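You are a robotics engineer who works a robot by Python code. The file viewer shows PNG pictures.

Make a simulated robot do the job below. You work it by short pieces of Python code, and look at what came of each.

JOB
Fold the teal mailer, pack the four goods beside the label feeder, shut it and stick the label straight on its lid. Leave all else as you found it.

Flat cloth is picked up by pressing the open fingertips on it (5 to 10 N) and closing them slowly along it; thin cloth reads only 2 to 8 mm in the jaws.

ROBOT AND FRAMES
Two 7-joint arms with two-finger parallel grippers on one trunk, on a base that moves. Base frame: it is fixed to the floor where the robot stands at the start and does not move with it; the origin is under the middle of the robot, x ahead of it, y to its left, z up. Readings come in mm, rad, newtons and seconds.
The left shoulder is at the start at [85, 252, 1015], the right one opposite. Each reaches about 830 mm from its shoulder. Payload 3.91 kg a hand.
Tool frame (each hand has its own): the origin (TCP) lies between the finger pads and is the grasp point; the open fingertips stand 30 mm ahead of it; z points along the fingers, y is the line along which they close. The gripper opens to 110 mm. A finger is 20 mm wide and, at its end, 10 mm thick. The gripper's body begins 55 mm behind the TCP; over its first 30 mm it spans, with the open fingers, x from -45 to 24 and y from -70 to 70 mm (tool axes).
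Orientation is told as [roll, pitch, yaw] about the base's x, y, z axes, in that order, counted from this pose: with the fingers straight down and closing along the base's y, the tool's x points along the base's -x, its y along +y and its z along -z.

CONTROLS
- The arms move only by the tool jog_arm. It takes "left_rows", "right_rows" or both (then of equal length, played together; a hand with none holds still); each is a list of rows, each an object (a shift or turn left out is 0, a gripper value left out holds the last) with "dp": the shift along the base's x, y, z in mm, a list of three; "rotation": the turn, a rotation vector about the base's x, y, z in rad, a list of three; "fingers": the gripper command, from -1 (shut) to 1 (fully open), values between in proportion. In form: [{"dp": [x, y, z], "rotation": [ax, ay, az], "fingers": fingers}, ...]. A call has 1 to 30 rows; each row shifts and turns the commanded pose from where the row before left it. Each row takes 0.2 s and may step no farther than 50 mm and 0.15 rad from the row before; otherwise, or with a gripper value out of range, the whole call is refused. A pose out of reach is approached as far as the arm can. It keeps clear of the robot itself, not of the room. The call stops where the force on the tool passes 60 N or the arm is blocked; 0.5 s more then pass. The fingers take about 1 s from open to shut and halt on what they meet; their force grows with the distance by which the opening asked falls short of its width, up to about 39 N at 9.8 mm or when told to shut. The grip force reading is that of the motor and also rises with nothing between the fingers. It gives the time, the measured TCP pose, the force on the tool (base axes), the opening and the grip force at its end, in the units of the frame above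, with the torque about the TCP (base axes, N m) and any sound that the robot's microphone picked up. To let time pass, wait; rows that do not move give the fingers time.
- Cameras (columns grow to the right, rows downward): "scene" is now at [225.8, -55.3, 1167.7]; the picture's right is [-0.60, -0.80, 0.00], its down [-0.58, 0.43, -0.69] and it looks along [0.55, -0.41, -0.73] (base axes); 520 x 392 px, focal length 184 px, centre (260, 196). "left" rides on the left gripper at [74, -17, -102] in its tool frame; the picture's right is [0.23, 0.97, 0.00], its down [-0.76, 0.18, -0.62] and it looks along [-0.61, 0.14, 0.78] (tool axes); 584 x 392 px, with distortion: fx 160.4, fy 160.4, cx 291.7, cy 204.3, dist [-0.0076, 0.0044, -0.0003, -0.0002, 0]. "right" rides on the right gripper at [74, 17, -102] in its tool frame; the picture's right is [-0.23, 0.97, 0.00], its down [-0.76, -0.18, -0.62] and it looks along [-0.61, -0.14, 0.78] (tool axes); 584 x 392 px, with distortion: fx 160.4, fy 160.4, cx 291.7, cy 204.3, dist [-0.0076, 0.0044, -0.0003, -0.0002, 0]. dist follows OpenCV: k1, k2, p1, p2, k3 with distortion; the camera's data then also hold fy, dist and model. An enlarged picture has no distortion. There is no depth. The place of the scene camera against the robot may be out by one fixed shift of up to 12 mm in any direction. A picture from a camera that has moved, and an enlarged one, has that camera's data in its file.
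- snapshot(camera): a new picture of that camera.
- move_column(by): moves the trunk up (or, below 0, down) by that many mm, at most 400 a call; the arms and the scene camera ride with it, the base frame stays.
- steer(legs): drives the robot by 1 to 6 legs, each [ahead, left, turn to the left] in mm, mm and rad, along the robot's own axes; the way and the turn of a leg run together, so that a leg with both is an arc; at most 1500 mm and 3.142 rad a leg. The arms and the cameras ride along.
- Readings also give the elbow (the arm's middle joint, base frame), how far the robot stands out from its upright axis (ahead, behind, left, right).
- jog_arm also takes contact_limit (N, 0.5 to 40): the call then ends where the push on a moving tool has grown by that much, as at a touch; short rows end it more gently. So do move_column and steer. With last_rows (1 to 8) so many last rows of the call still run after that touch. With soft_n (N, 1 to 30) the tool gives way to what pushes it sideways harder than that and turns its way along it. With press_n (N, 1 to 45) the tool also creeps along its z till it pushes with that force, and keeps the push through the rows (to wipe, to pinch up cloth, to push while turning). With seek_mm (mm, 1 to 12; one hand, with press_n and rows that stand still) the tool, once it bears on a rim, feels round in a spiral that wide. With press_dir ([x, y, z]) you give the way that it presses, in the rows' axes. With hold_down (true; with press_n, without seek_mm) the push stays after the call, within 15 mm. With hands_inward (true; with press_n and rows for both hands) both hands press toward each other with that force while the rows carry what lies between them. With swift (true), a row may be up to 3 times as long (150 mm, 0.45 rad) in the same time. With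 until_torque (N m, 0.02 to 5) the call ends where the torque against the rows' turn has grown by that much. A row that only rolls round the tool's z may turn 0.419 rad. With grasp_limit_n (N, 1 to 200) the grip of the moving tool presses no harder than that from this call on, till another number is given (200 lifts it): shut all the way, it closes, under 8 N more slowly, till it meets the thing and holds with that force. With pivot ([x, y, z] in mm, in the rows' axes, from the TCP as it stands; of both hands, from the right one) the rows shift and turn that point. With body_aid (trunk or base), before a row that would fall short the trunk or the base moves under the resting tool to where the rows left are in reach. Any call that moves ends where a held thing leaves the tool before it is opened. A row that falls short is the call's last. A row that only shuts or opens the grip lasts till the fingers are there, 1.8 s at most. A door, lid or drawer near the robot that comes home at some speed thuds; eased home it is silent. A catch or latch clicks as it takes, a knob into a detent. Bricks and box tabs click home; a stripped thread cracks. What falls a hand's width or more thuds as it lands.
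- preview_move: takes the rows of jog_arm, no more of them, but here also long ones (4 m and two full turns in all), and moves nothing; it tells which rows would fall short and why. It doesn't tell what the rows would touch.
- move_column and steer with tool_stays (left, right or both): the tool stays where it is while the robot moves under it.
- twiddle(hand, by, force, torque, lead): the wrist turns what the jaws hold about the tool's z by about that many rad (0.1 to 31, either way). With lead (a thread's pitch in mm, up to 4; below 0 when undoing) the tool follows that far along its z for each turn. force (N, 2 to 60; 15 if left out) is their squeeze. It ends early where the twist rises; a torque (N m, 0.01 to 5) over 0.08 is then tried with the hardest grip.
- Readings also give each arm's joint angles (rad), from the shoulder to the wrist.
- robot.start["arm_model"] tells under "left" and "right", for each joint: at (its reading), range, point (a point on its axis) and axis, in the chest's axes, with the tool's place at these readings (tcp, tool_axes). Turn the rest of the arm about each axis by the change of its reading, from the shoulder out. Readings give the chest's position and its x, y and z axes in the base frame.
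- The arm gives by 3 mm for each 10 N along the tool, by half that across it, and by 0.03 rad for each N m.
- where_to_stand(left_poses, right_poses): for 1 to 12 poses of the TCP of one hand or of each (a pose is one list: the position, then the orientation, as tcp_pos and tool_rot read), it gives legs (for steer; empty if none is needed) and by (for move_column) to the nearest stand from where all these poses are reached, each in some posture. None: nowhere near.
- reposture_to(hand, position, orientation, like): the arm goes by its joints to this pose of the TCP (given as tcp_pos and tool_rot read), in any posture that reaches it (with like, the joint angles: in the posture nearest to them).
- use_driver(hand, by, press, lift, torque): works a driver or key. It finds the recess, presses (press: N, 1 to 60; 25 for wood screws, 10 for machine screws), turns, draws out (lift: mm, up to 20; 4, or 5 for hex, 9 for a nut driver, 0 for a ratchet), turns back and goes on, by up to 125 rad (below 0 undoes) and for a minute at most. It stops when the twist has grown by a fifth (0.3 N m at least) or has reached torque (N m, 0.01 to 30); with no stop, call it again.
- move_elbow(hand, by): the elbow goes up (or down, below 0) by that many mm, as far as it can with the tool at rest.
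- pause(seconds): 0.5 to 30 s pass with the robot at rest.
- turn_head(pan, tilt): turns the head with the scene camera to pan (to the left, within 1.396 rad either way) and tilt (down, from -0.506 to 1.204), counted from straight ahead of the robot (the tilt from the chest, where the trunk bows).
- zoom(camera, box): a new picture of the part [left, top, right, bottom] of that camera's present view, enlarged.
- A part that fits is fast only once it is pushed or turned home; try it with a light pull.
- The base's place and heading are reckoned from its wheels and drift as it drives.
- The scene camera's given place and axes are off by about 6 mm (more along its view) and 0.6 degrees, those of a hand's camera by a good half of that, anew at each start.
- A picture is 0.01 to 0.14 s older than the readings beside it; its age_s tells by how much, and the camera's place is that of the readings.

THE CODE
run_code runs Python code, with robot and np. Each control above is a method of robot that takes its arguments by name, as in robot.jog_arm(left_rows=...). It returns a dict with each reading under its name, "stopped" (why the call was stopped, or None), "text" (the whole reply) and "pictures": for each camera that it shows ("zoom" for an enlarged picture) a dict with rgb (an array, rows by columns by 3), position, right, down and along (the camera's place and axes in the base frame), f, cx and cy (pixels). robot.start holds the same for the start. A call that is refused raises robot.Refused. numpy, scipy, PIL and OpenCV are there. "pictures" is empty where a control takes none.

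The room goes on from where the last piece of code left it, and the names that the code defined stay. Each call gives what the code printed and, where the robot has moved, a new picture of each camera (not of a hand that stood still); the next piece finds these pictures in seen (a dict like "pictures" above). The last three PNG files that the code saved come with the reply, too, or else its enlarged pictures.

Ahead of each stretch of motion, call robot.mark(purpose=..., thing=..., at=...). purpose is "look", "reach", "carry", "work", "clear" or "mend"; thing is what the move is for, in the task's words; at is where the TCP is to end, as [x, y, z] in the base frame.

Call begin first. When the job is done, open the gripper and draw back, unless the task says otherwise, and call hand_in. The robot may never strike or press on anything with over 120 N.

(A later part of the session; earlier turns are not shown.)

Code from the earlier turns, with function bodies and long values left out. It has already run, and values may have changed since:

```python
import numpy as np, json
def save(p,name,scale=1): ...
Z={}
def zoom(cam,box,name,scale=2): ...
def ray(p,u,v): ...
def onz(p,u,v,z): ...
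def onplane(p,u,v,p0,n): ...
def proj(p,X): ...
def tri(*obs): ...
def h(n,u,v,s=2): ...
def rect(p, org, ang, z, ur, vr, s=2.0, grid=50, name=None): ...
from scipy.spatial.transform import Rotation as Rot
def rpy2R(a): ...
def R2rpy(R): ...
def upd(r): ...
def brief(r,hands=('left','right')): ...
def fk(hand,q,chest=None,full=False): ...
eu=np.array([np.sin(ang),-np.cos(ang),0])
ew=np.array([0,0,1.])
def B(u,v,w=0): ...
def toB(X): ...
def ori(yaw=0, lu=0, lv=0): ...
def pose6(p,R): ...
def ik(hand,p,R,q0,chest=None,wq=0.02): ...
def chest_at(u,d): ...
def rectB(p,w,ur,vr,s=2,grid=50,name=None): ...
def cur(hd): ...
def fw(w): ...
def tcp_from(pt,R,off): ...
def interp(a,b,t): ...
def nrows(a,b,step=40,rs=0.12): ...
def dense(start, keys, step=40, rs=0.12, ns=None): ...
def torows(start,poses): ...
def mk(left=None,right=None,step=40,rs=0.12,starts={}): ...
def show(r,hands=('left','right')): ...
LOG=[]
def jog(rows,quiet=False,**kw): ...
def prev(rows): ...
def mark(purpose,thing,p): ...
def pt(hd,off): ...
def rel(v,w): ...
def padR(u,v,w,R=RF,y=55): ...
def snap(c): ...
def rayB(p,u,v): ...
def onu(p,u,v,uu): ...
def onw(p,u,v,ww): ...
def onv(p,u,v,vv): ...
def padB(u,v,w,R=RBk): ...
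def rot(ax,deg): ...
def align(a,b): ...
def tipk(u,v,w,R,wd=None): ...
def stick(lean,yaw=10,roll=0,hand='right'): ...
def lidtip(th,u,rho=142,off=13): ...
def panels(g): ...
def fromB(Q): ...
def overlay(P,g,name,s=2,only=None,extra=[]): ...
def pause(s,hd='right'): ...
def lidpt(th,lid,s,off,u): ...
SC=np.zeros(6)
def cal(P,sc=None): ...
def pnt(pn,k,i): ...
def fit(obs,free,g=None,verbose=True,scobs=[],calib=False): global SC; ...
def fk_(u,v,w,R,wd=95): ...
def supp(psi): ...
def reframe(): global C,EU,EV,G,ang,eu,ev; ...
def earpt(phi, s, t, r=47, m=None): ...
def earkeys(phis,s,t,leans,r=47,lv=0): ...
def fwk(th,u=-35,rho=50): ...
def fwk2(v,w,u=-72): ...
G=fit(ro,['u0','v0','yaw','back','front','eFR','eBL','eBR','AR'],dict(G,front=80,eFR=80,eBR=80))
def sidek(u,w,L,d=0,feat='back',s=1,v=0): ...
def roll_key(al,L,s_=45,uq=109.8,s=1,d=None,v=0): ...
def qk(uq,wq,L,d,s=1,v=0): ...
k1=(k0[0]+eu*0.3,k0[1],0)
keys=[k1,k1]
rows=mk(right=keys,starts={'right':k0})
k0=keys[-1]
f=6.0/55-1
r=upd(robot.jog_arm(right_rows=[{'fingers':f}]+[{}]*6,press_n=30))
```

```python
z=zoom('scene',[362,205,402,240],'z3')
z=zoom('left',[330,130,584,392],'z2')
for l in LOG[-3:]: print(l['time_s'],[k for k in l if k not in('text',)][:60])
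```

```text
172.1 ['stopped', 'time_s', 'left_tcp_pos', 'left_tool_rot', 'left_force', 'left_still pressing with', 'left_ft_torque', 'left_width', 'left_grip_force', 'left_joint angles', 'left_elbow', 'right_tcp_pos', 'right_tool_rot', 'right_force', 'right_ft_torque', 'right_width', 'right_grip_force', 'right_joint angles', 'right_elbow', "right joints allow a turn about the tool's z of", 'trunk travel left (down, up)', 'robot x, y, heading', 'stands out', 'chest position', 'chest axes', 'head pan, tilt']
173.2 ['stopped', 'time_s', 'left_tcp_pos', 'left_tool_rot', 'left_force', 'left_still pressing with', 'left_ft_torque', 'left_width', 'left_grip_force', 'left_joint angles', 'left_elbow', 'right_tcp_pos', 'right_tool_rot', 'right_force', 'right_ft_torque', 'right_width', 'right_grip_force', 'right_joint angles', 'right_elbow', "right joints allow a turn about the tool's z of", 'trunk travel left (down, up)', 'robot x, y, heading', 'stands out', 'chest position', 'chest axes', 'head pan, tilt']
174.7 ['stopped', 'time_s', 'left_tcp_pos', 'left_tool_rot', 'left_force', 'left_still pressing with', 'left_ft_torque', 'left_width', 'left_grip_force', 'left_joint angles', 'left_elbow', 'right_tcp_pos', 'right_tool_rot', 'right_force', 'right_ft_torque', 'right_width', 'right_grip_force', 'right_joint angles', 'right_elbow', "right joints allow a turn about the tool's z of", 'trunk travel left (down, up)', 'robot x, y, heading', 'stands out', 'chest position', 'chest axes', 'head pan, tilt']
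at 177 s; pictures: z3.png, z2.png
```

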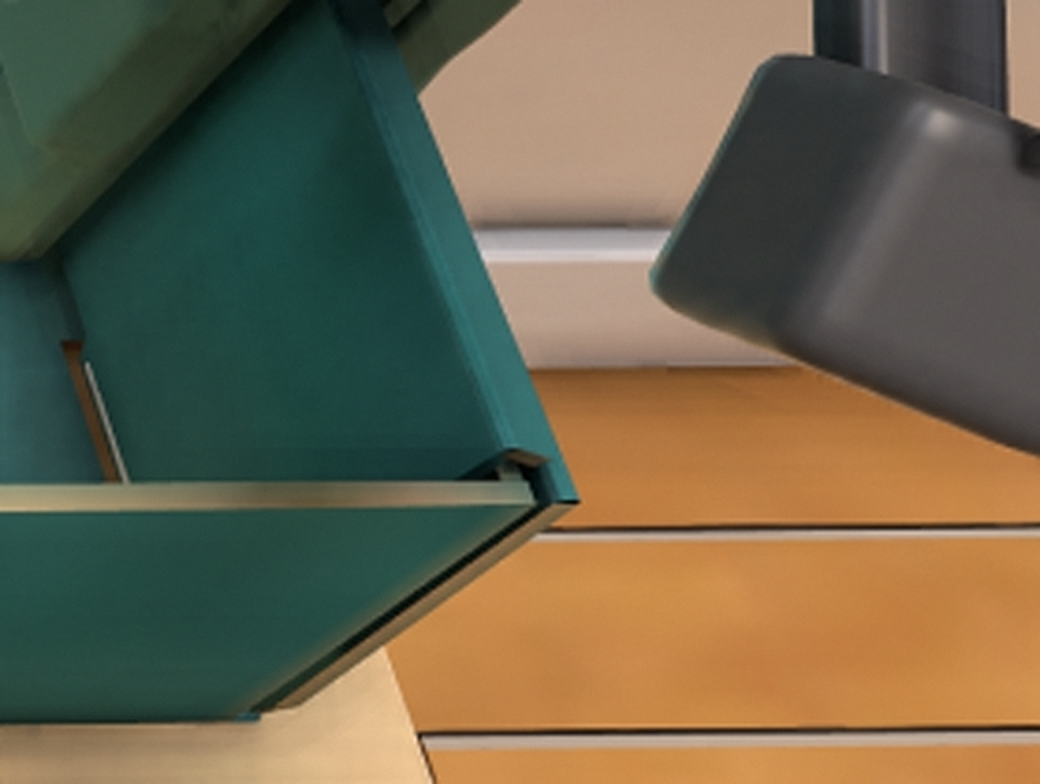

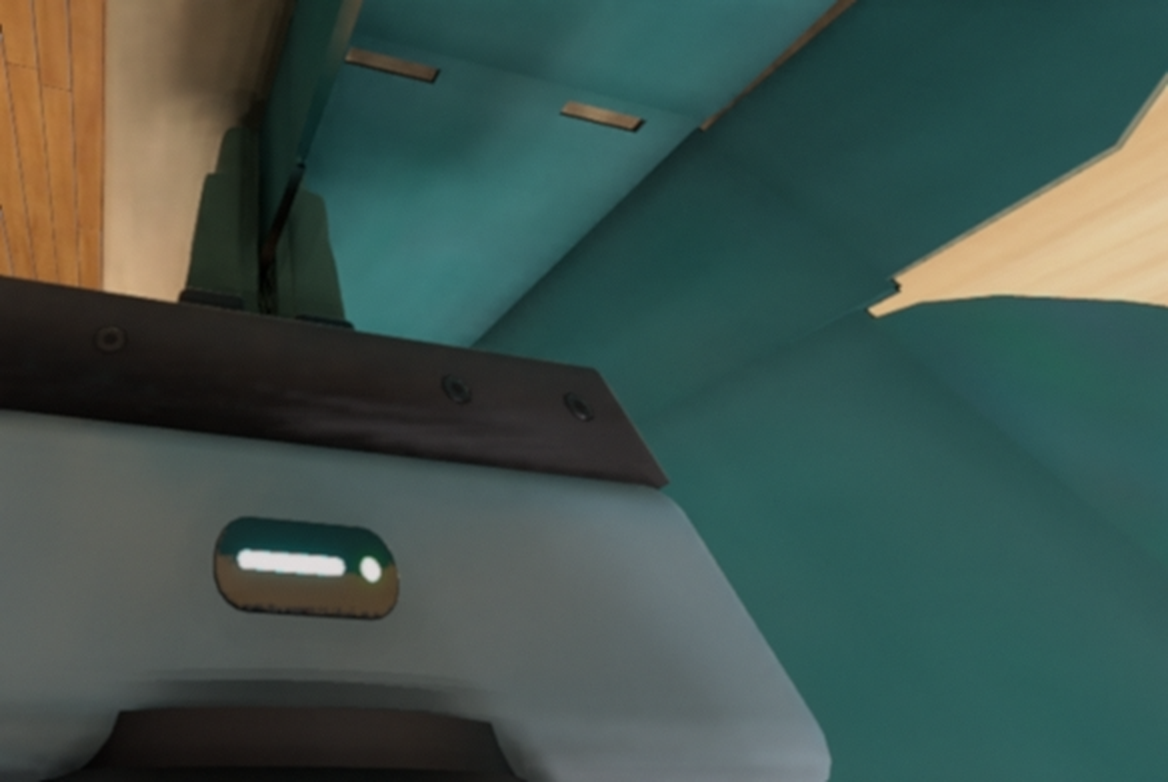

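```python
z=zoom('scene',[225,190,275,245],'z3')
print(z['position'], toB(np.array(z['position'])))
z=zoom('left',[330,0,584,140],'z2')
import os,glob
print(sorted([(round(os.path.getmtime(f)),f) for f in glob.glob('*.png')])[-40:])
print(list(Z.keys()))
```

```text
[ 220.8 -198.3 1309.8] [-162.06521033 -228.67434162  458.8       ]
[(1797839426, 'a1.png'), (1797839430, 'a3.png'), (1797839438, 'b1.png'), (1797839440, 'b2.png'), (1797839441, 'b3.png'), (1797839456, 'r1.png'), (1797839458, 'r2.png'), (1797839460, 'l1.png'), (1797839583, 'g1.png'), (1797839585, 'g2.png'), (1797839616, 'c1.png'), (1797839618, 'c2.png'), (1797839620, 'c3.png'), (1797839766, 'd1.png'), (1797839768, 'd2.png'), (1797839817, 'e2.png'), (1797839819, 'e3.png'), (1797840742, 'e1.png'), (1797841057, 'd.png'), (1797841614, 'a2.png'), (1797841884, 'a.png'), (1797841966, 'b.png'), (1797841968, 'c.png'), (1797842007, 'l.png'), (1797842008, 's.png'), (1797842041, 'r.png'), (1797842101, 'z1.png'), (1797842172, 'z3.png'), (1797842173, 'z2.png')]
['a1', 'a2', 'a3', 'b1', 'b2', 'b3', 'r1', 'r2', 'l1', 'g1', 'g2', 'c1', 'c2', 'c3', 'd1', 'd2', 'e1', 'e2', 'e3', 'a', 'b', 'c', 'Pb', 'Pa', 'd', 'z1', 'z2', 'z3']
at 177 s; pictures: z3.png, z2.png
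```

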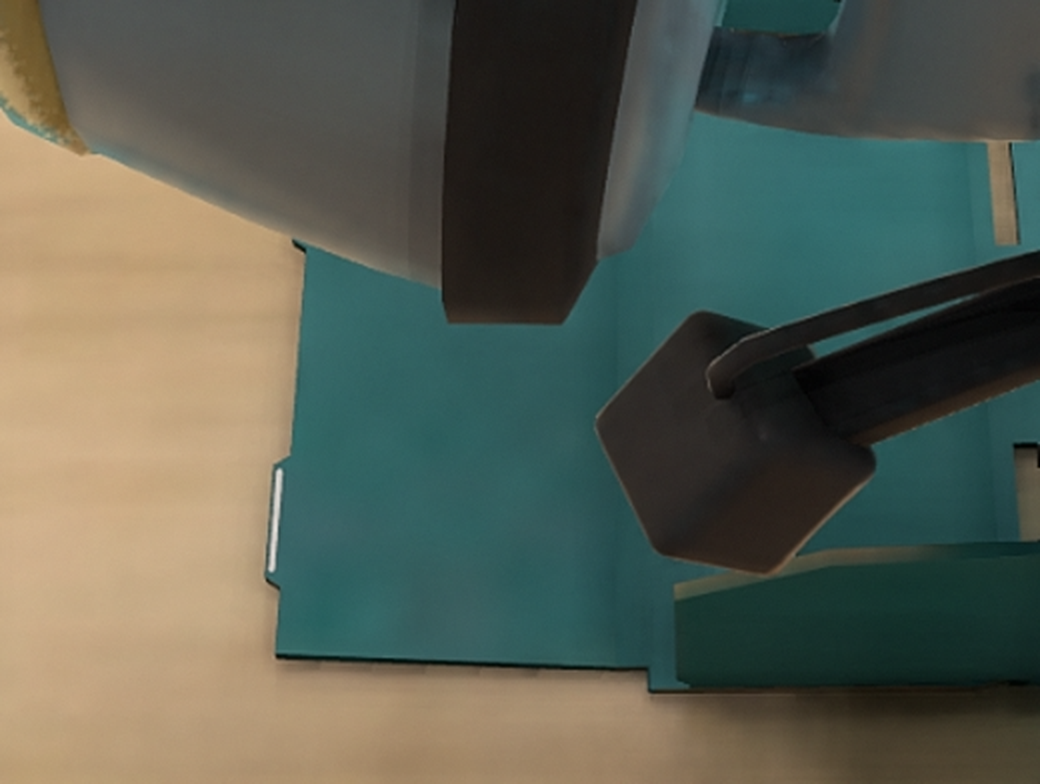

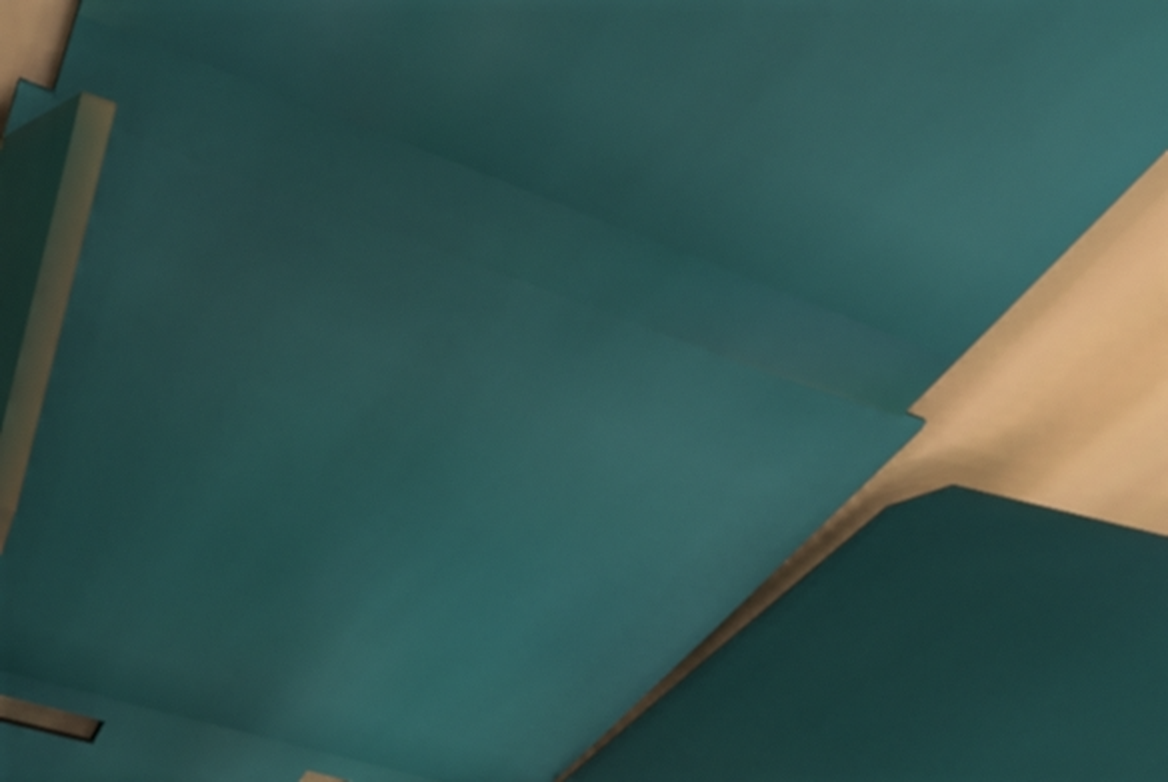

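```python
print(G, SC)
Ps=snap('scene'); Pl=snap('left')
z=zoom('scene',[280,90,410,190],'z3')
```

```text
{'u0': 0, 'v0': 0, 'yaw': 0, 'front': 90, 'back': 77.0, 'lid': -1.0, 'tuck': 0, 'dL': 1.2, 'dR': 2.3, 'eFL': 0, 'eFR': 83.0, 'eBL': -6.3, 'eBR': 78.8, 'AL': 0, 'BL': 0, 'CL': 0, 'AR': -1.0, 'BR': 0, 'CR': 0} [ 1.56290533e+00 -5.31392703e-01 -5.31055397e+00  2.06470949e-02
  3.45073386e-03 -7.43434732e-05]
at 177 s; pictures: z3.png
```

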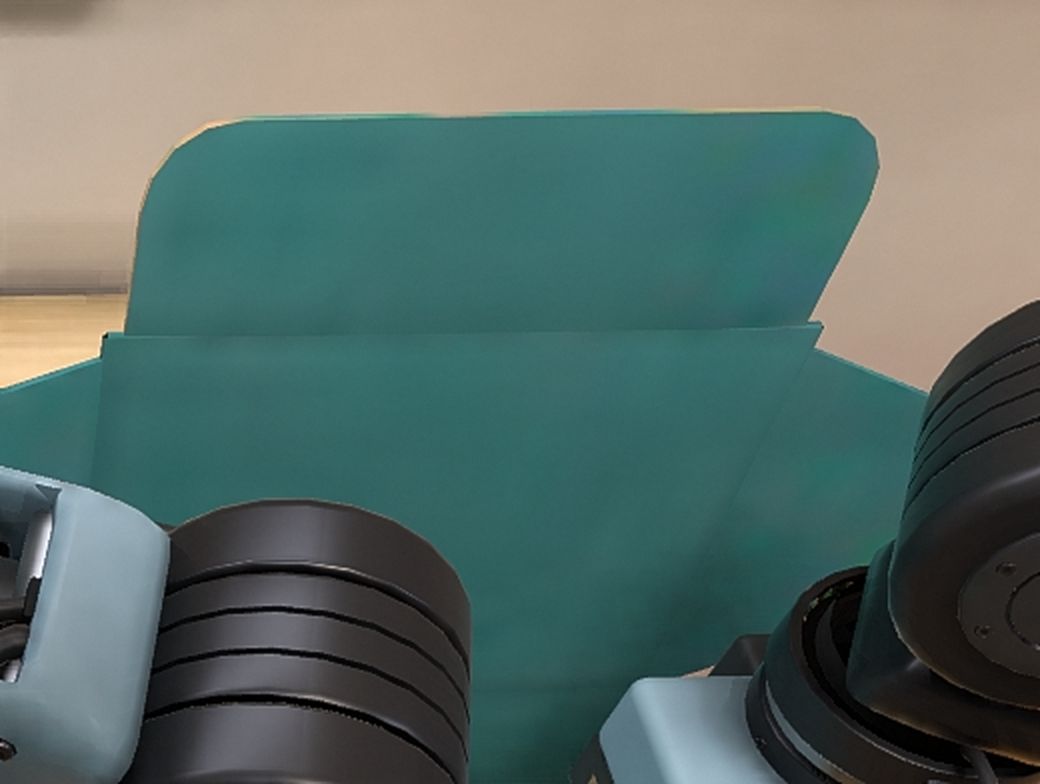

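```python
g=fit([ (Pl,1000/2,468/2,'lid',0)],['back','lid'],dict(G,back=85),scobs=[h('z3',822,323)+('lid',2),h('z3',105,334)+('lid',3)])
g=fit([],['back'],dict(G,back=85,lid=0),scobs=[h('z3',822,323)+('lid',2),h('z3',105,334)+('lid',3)])
overlay(Pl,g,'l.png')
```

```text
{'back': 83.5, 'lid': -3.9} res [0.3 1.5 1.5]
{'back': 81.0} res [1.5 1.5]
at 177 s; pictures: l.png
```

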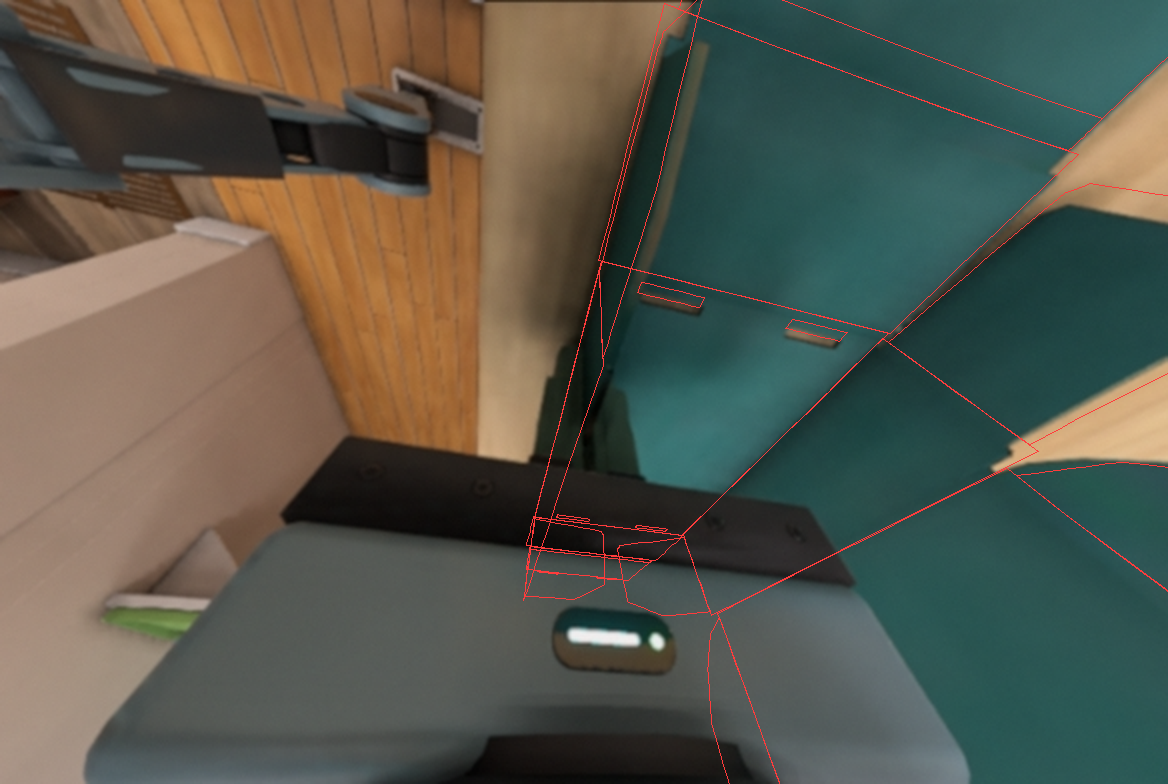

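```python
p,R=cur('right')
st=(p-ew*13.5,ori(0,0,0),6.0)
R_=ori(0,0,0)
keys=[tipk(104.2,0.3,1.5,R_,6.0),tipk(104.2,0.3,2.5,R_,17),tipk(104.2,0.3,6,R_,17)]
mark('clear','teal mailer right wall',keys[-1][0])
rows=mk(right=keys,starts={'right':st})
r=jog(rows)
z=zoom('right',[200,80,380,240],'z1')
```

```text
t 177.9 stopped: None {}
  right tcpB [102.2  -1.5  39. ] tipB [102.2  -1.9   9. ] F_uvw [-1.1 -1.  -1.1] T [-0.01  0.07  0.  ] w 17.2 g 0.6 q [ 1.57  1.02 -1.35  2.13  1.33 -1.57  1.08]
  TEXT: ['left_still pressing with: 22', "right joints allow a turn about the tool's z of: [1.92, -4.014]"]
at 178 s; pictures: scene, right, z1.png
```

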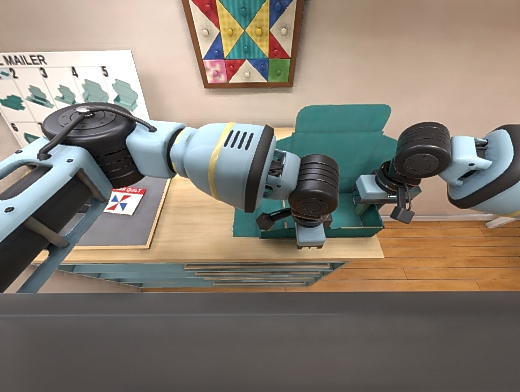

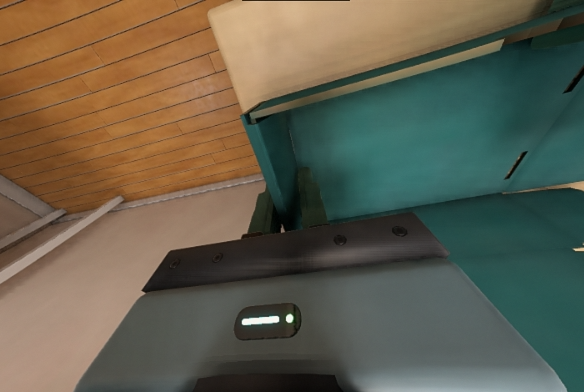

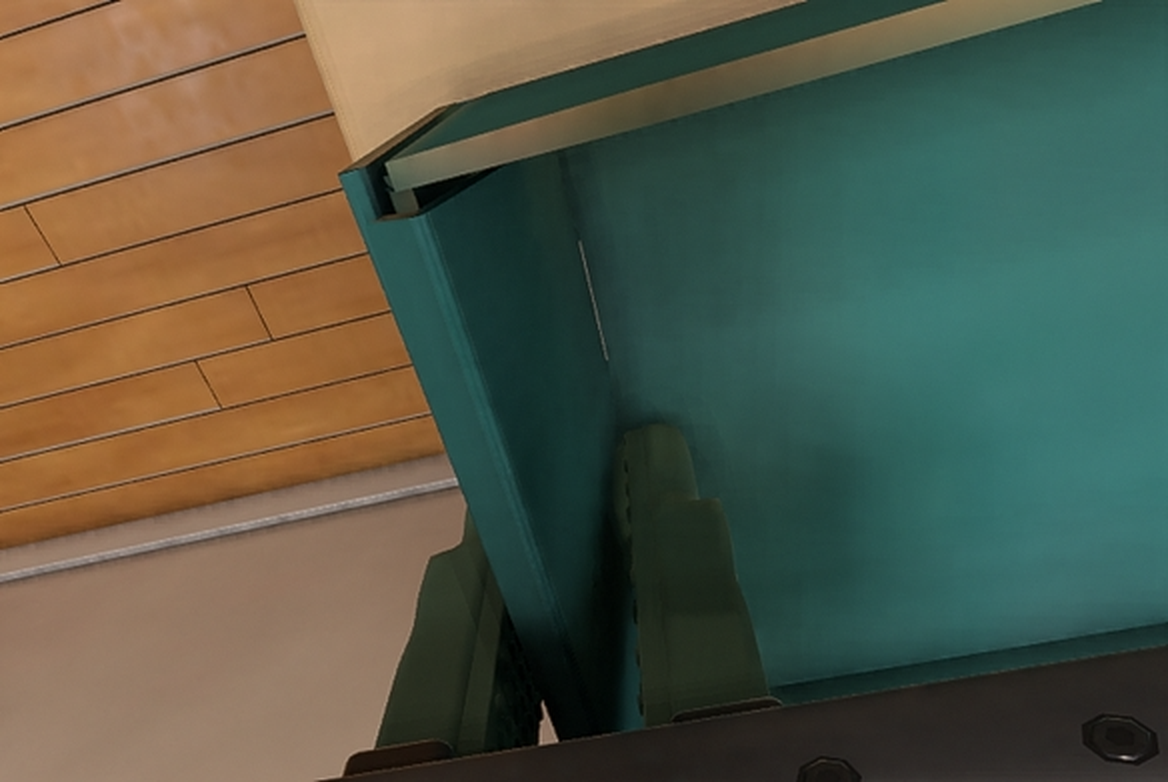

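```python
R_=ori(0,0,0)
keys=[tipk(104,0,13,R_,13),tipk(106,0,14,R_,8.5),tipk(107,0,14,R_,3.0)]
mark('work','teal mailer right inner wall',tipk(107,0,6,R_)[0])
rows=mk(right=keys,starts={'right':cur('right')+(17,)})
r=jog(rows)
z=zoom('right',[200,80,380,240],'z1')
```

```text
t 178.7 stopped: None {}
  right tcpB [105.3   0.6  41.1] tipB [105.4   0.6  11.1] F_uvw [-7.8 -3.2 -0.5] T [ 0.07 -0.3  -0.03] w 8.2 g 23.2 q [ 1.58  1.03 -1.34  2.14  1.32 -1.57  1.07]
  TEXT: ['left_still pressing with: 22', "right joints allow a turn about the tool's z of: [1.92, -4.014]"]
at 179 s; pictures: scene, right, z1.png
```

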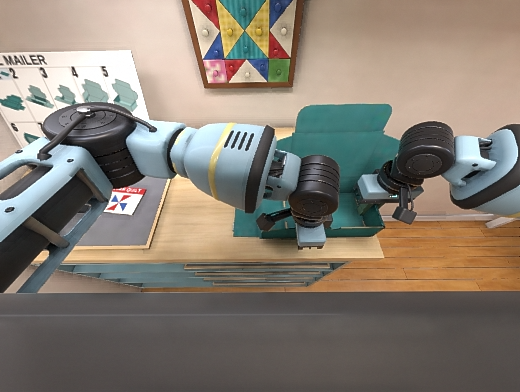

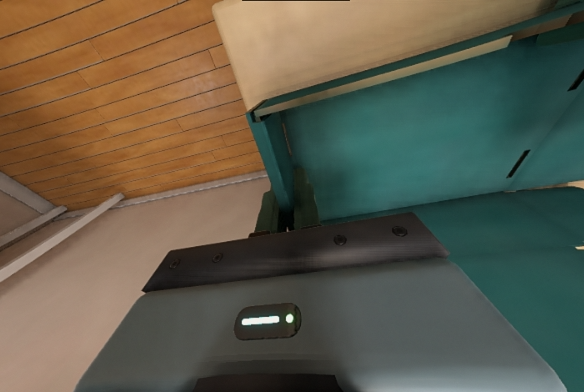

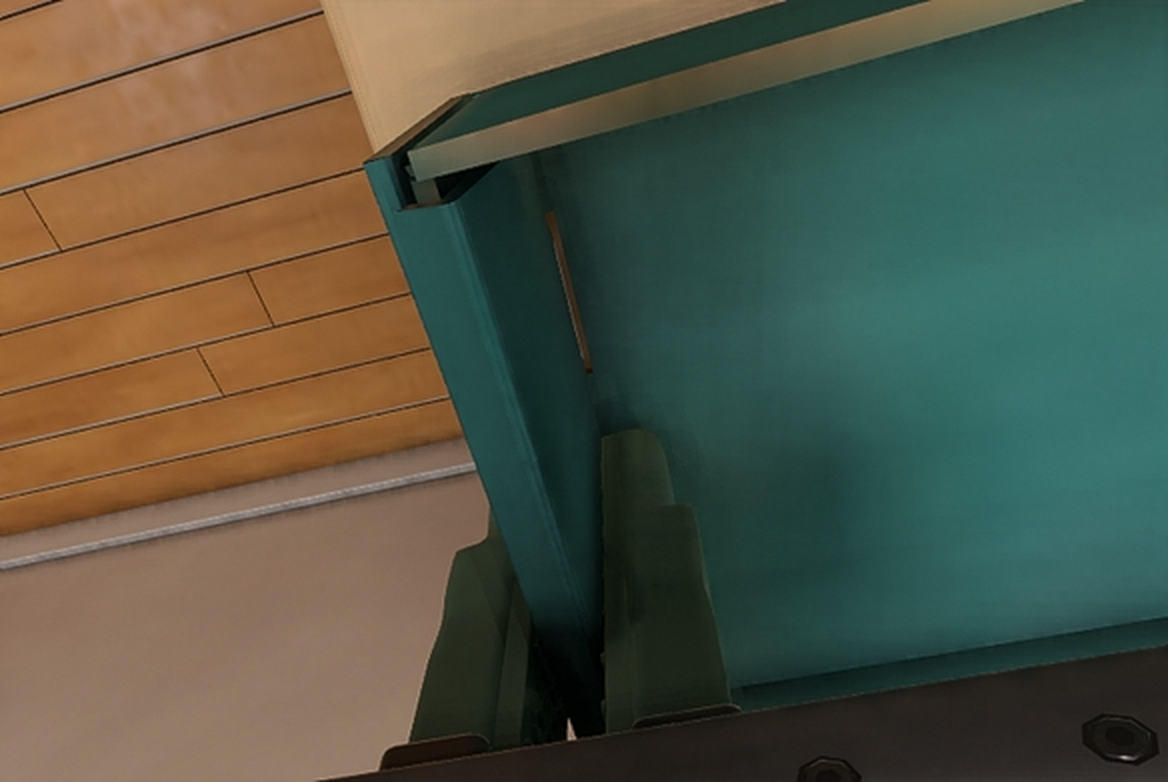

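```python
r=upd(robot.jog_arm(right_rows=[{}]*6,press_n=42)); show(r,['right'])
z=zoom('right',[200,80,380,240],'z1')
z=zoom('right',[265,115,325,170],'z2')
```

```text
t 180.2 stopped: None {}
  right tcpB [106.1   0.6  35.3] tipB [106.1   0.9   5.3] F_uvw [-4.8 -5.6 36.8] T [-0.06 -0.23  0.  ] w 9.0 g 24.9 q [ 1.56  1.03 -1.34  2.13  1.3  -1.56  1.06]
  TEXT: ['left_mean force: [3.2, -5.34, 21.71]', 'left_still pressing with: 22', 'right_mean force: [-4.18, 5.83, 24.33]', "right joints allow a turn about the tool's z of: [1.92, -4.014]"]
at 180 s; pictures: scene, right, z1.png, z2.png
```

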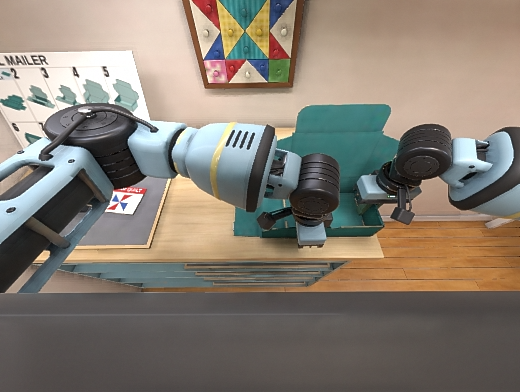

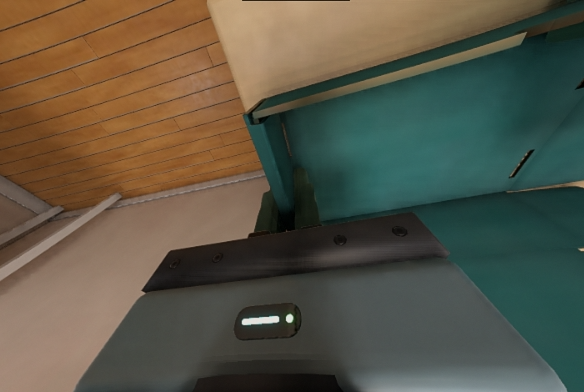

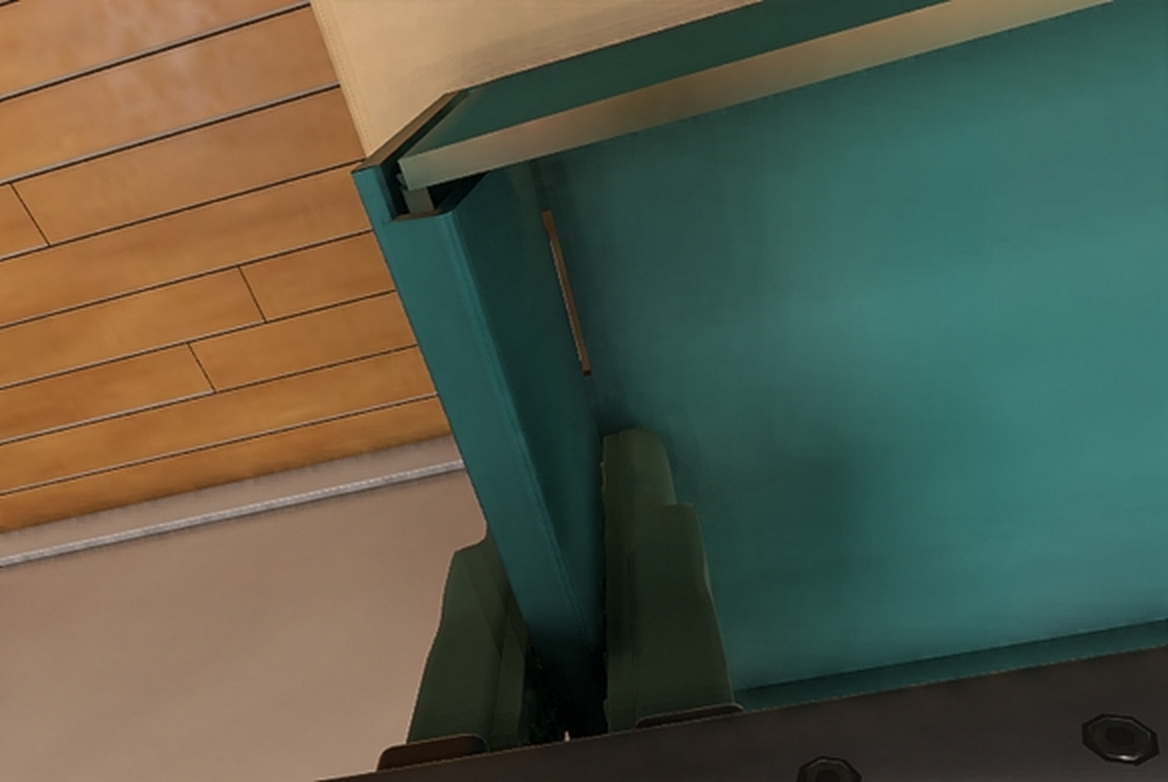

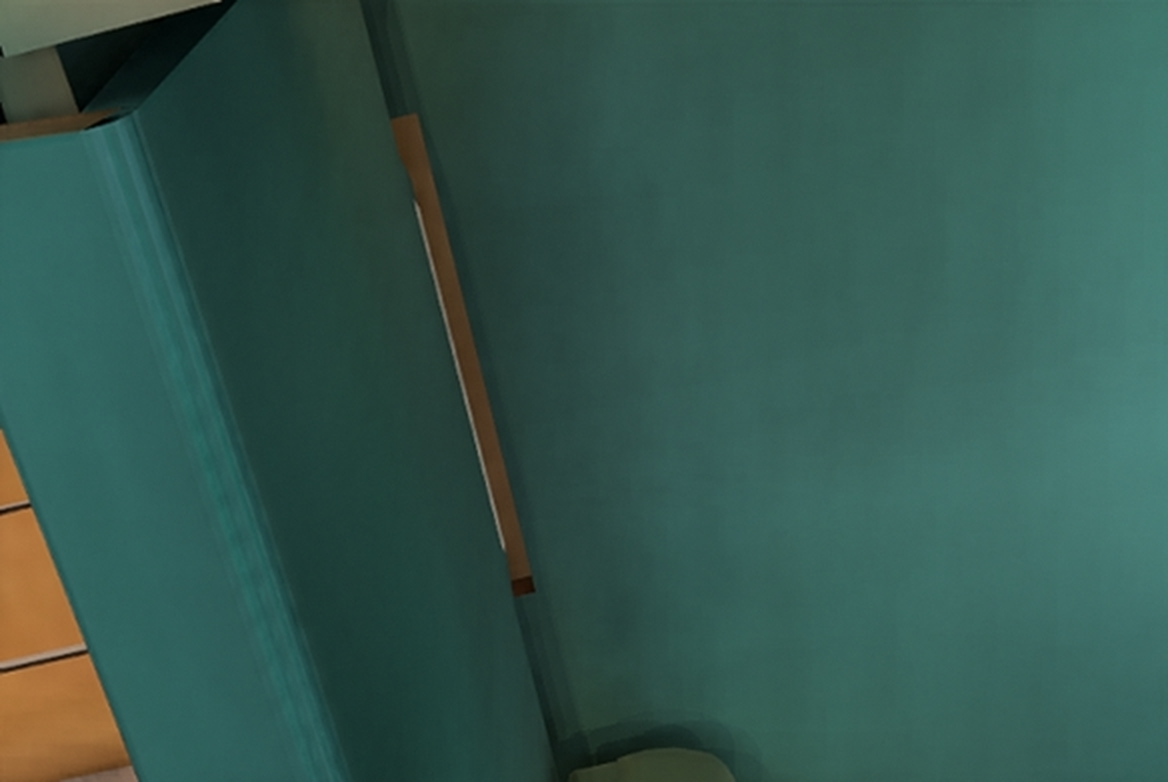

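```python
def gboxes(hand,d):
    cy=-17 if hand=='left' else 17
    return {'f+':([-10,d/2,-10],[10,d/2+10,30]),'f-':([-10,-d/2-10,-10],[10,-d/2,30]),
            'F+':([-12,d/2,-55],[12,d/2+15,-10]),'F-':([-12,-d/2-15,-55],[12,-d/2,-10]),
            'body':([-45,-70,-85],[24,70,-55]),'rear':([-48,-60,-130],[32,60,-85]),'wrist':([-48,-48,-240],[48,48,-130]),
            'cam':([54,cy-20,-125],[96,cy+20,-82])}
def samp(Q,step=6):
    Q=np.array(Q,float); c=Q.mean(0); pts=[]
    for a,b in zip(Q,np.roll(Q,-1,0)):
        n=int(max(np.linalg.norm(a-b),np.linalg.norm(a-c))/step)+2
        for i in range(n+1):
            for j in range(n+1-i): pts.append(c+(a-c)*i/n+(b-c)*j/n)
    return np.array(pts)
def clearance(key,hand,pts,skip=()):
    p,R,d=key; X=(pts-p)@R; best=(1e9,None)
    for k,(lo,hi) in gboxes(hand,d or 0).items():
        if k[0] in skip: continue
        e=np.maximum(np.array(lo)-X,X-np.array(hi)); sd=np.linalg.norm(np.maximum(e,0),axis=1)+np.minimum(e.max(1),0)
        if sd.min()<best[0]: best=(round(float(sd.min()),1),k)
    return best
def chk(keys,hand,g,names,skip=(),thr=12,n=3):
    pn=panels(g); S_={k:fromB(samp(pn[k])) for k in names}
    for i,(a,b) in enumerate(zip(keys[:-1],keys[1:])):
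        out={}
        for t in np.arange(1,n+1)/n:
            R=Rot.from_rotvec(Rot.from_matrix(b[1]@a[1].T).as_rotvec()*t).as_matrix()@a[1]
            k=(a[0]+(b[0]-a[0])*t,R,max(a[2] or 0,b[2] or 0))
            for nm,P in S_.items():
                c=clearance(k,hand,P,skip)
                if c[0]<thr and c[0]<out.get(nm,(1e9,))[0]: out[nm]=c
        if out: print(i+1,toB(b[0]+30*b[1][:,2]).round(0),out)
G.update(back=82,lid=-1,AR=90,BR=65,CR=115,eFR=90,eBR=90,eBL=-3)
def ek(phi,t,w,R,r=47,dv=0,m=11.5):
    u,v=earpt(phi,-1,t,r,m); return tipk(u,v+dv,w,R,0)
p,R=cur('left'); st=(p-ew*8.5,R,0)
K1=[tipk(-64,-64.7,9,ori(-90,-6,0),16),tipk(-80,-66,45,ori(-90,-4,0),16),tipk(-110,-67,72,ori(-85,-2,0),16),tipk(-145,-88,68,ori(-75,0,0),0),tipk(-152,-86,34,ori(-65,0,0),0)]
for phi,yw in zip([0,25,50,75,100,120,140,160],[-60,-52,-44,-36,-28,-20,-12,-5]):
    K1.append(ek(phi,-1,32,ori(yw,-8*phi/160,0)))
K1+=[tipk(-72,-30,72,ori(0,-14,0),0)]
K2=[tipk(-140,10,74,ori(0,-30,0),0),tipk(-184,58,58,ori(0,-42,0),0),tipk(-180,96,36,ori(0,-45,0),0),tipk(-158,94,34,ori(0,-45,0),0)]
for phi,ln,lv in zip([0,25,50,75,100,120,140,160],[45,45,42,34,26,20,16,14],[0,-4,-9,-10,-10,-10,-11,-12]):
    K2.append(ek(phi,1,34,ori(0,-ln,lv),dv=5))
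K2+=[tipk(-74,30,74,ori(0,-10,-8),0),tipk(-110,22,76,ori(0,-3,-3),40)]
chk([st]+K1+K2,'left',G,['lid','dL','tuck','back','front'])
print('--ear approach'); chk([st]+K1[:5],'left',G,['eFL'],thr=8); chk(K1[-1:]+K2[:4],'left',dict(G,eFL=80),['eBL','eFL'])
rows1=mk(left=K1,starts={'left':st}); rows2=mk(left=K2,starts={'left':K1[-1]})
print(len(rows1['left_rows']),len(rows2['left_rows']))
prev(mk(left=K1+K2,starts={'left':cur('left')+(0,)},step=200,rs=1))
```

```text
1 [-64. -65.   9.] {'front': (5.7, 'f-')}
2 [-80. -66.  45.] {'front': (6.1, 'f-')}
3 [-110.  -67.   72.] {'front': (7.1, 'f-')}
4 [-145.  -88.   68.] {'front': (10.7, 'f+')}
21 [-144.   43.   34.] {'dL': (9.0, 'body')}
26 [-64.  45.  34.] {'dL': (7.2, 'body')}
--ear approach
3 [-110.  -67.   72.] {'eFL': (7.9, 'f+')}
5 [-152.  -86.   34.] {'eFL': (5.7, 'f+')}
3 [-180.   96.   36.] {'eBL': (8.8, 'f-')}
4 [-158.   94.   34.] {'eBL': (7.2, 'f-')}
24 22
{'left_rows': 28} every row is in reach
at 180 s; pictures: scene
```

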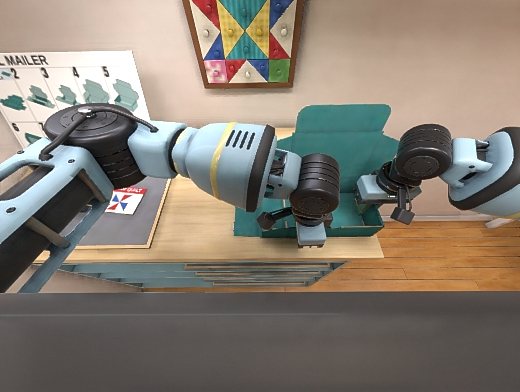

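```python
p,R=cur('left'); st=(p-ew*8.5,R,0)
K1[0]=(p,R,16)
rows1=mk(left=[(p,R,0)]+K1,starts={'left':st})
print(rows1['left_rows'][:3])
rows1['left_rows'][1]={'fingers':16/55-1}
mark('work','teal mailer left front ear',K1[-2][0])
r=jog(rows1); show(r,['right'])
```

```text
[{'dp': [0.0, 0.0, 8.5], 'rotation': [0.0, 0.0, 0.0], 'fingers': -1.0}, {'dp': [0.0, 0.0, 0.0], 'rotation': [0.0, 0.0, 0.0], 'fingers': -0.7090909090909091}, {'dp': [1.4684726781392783, 8.00405020119166, 18.66346075389731], 'rotation': [0.015606940876447562, -0.0018837911801092282, -0.0011960267944560504], 'fingers': -0.7090909090909091}]
t 186.1 stopped: None {}
  left tcpB [-82.1 -31.7  99.3] tipB [-74.5 -31.6  70.3] F_uvw [-0.2 -0.8  0.3] T [-0.    0.01  0.01] w 0.0 g 30.3 q [ 1.86  0.16 -1.52  1.87  1.41 -1.38  1.71]
  TEXT: ["left joints allow a turn about the tool's z of: [4.712, -1.571]"]
t 186.1 stopped: None {}
  right tcpB [105.2   2.7  33.9] tipB [105.1   3.    3.9] F_uvw [-2.3 -4.4 33.5] T [-0.06 -0.07  0.02] w 8.7 g 24.4 q [ 1.56  1.04 -1.34  2.13  1.3  -1.55  1.06]
  TEXT: ["left joints allow a turn about the tool's z of: [4.712, -1.571]"]
at 186 s; pictures: scene, left
```

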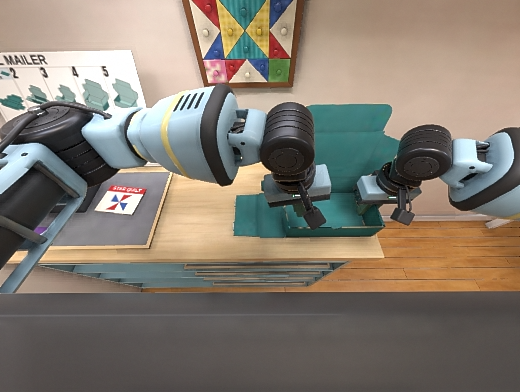

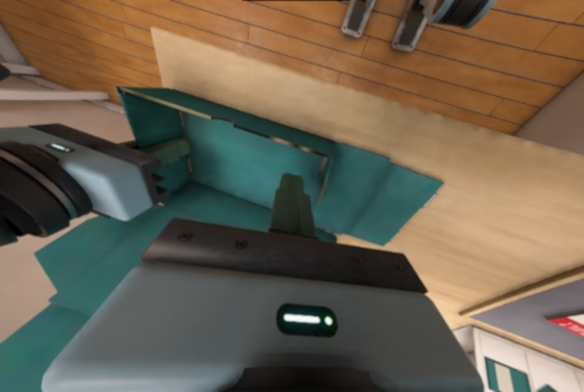

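```python
Pl=snap('left'); overlay(Pl,dict(G,eFL=80),'l.png')
z=zoom('left',[100,75,230,215],'z1')
z=zoom('left',[160,100,215,200],'z2')
```

```text
at 186 s; pictures: l.png, z1.png, z2.png
```

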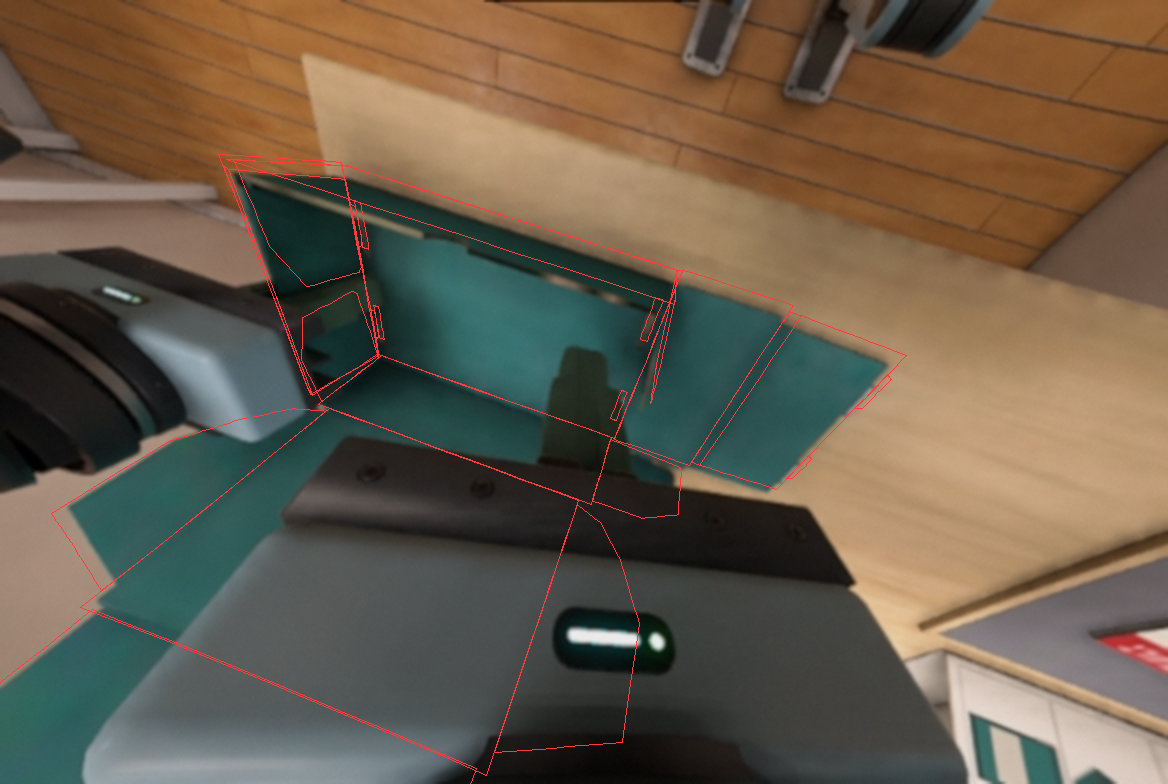

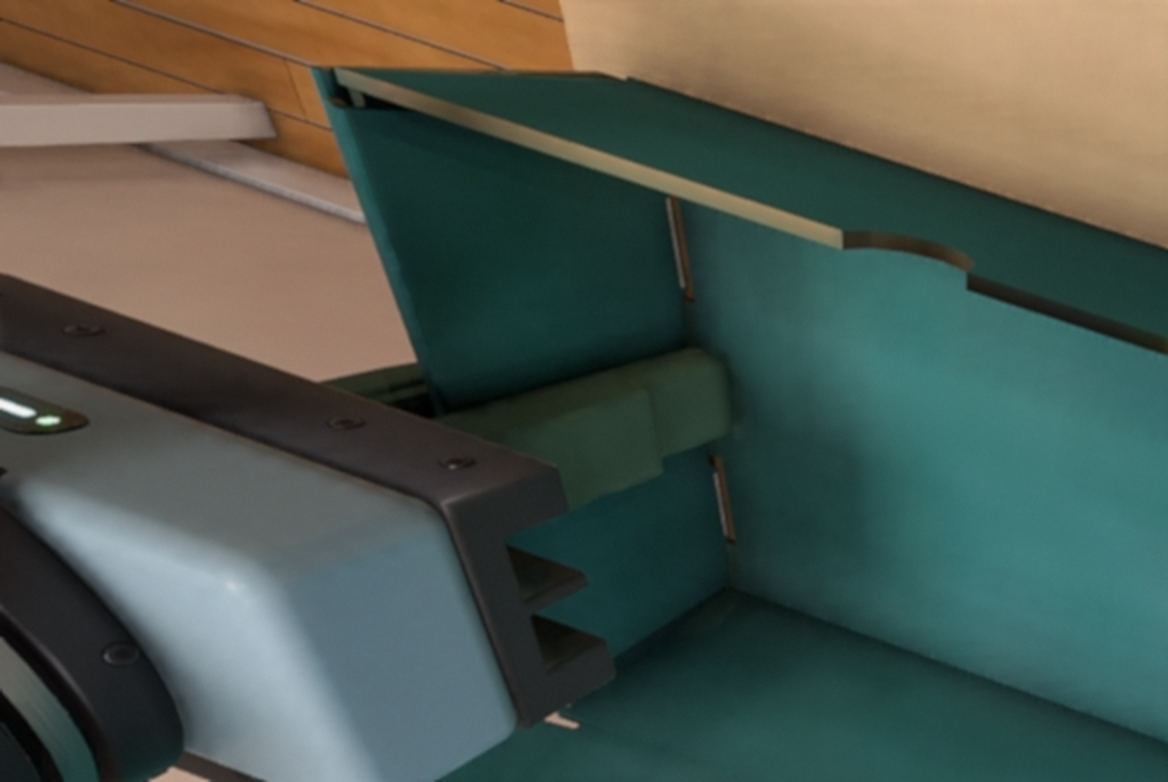

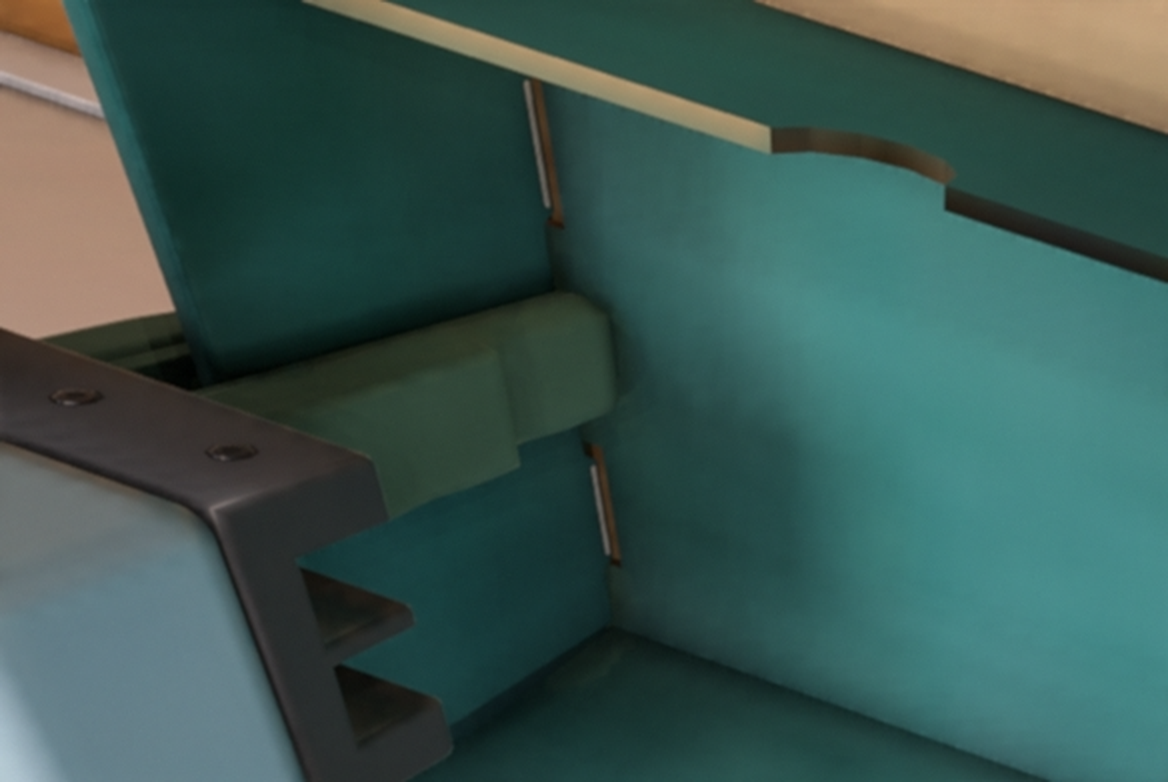

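```python
z=zoom('left',[310,120,470,260],'z3')
Pr=snap('right'); overlay(Pr,dict(G,eFL=80),'r.png')
Ps=snap('scene'); z=zoom('scene',[225,150,395,260],'z4'); overlay(cal(z),dict(G,eFL=80),'z4.png')
```

```text
at 186 s; pictures: z3.png, r.png, z4.png
```

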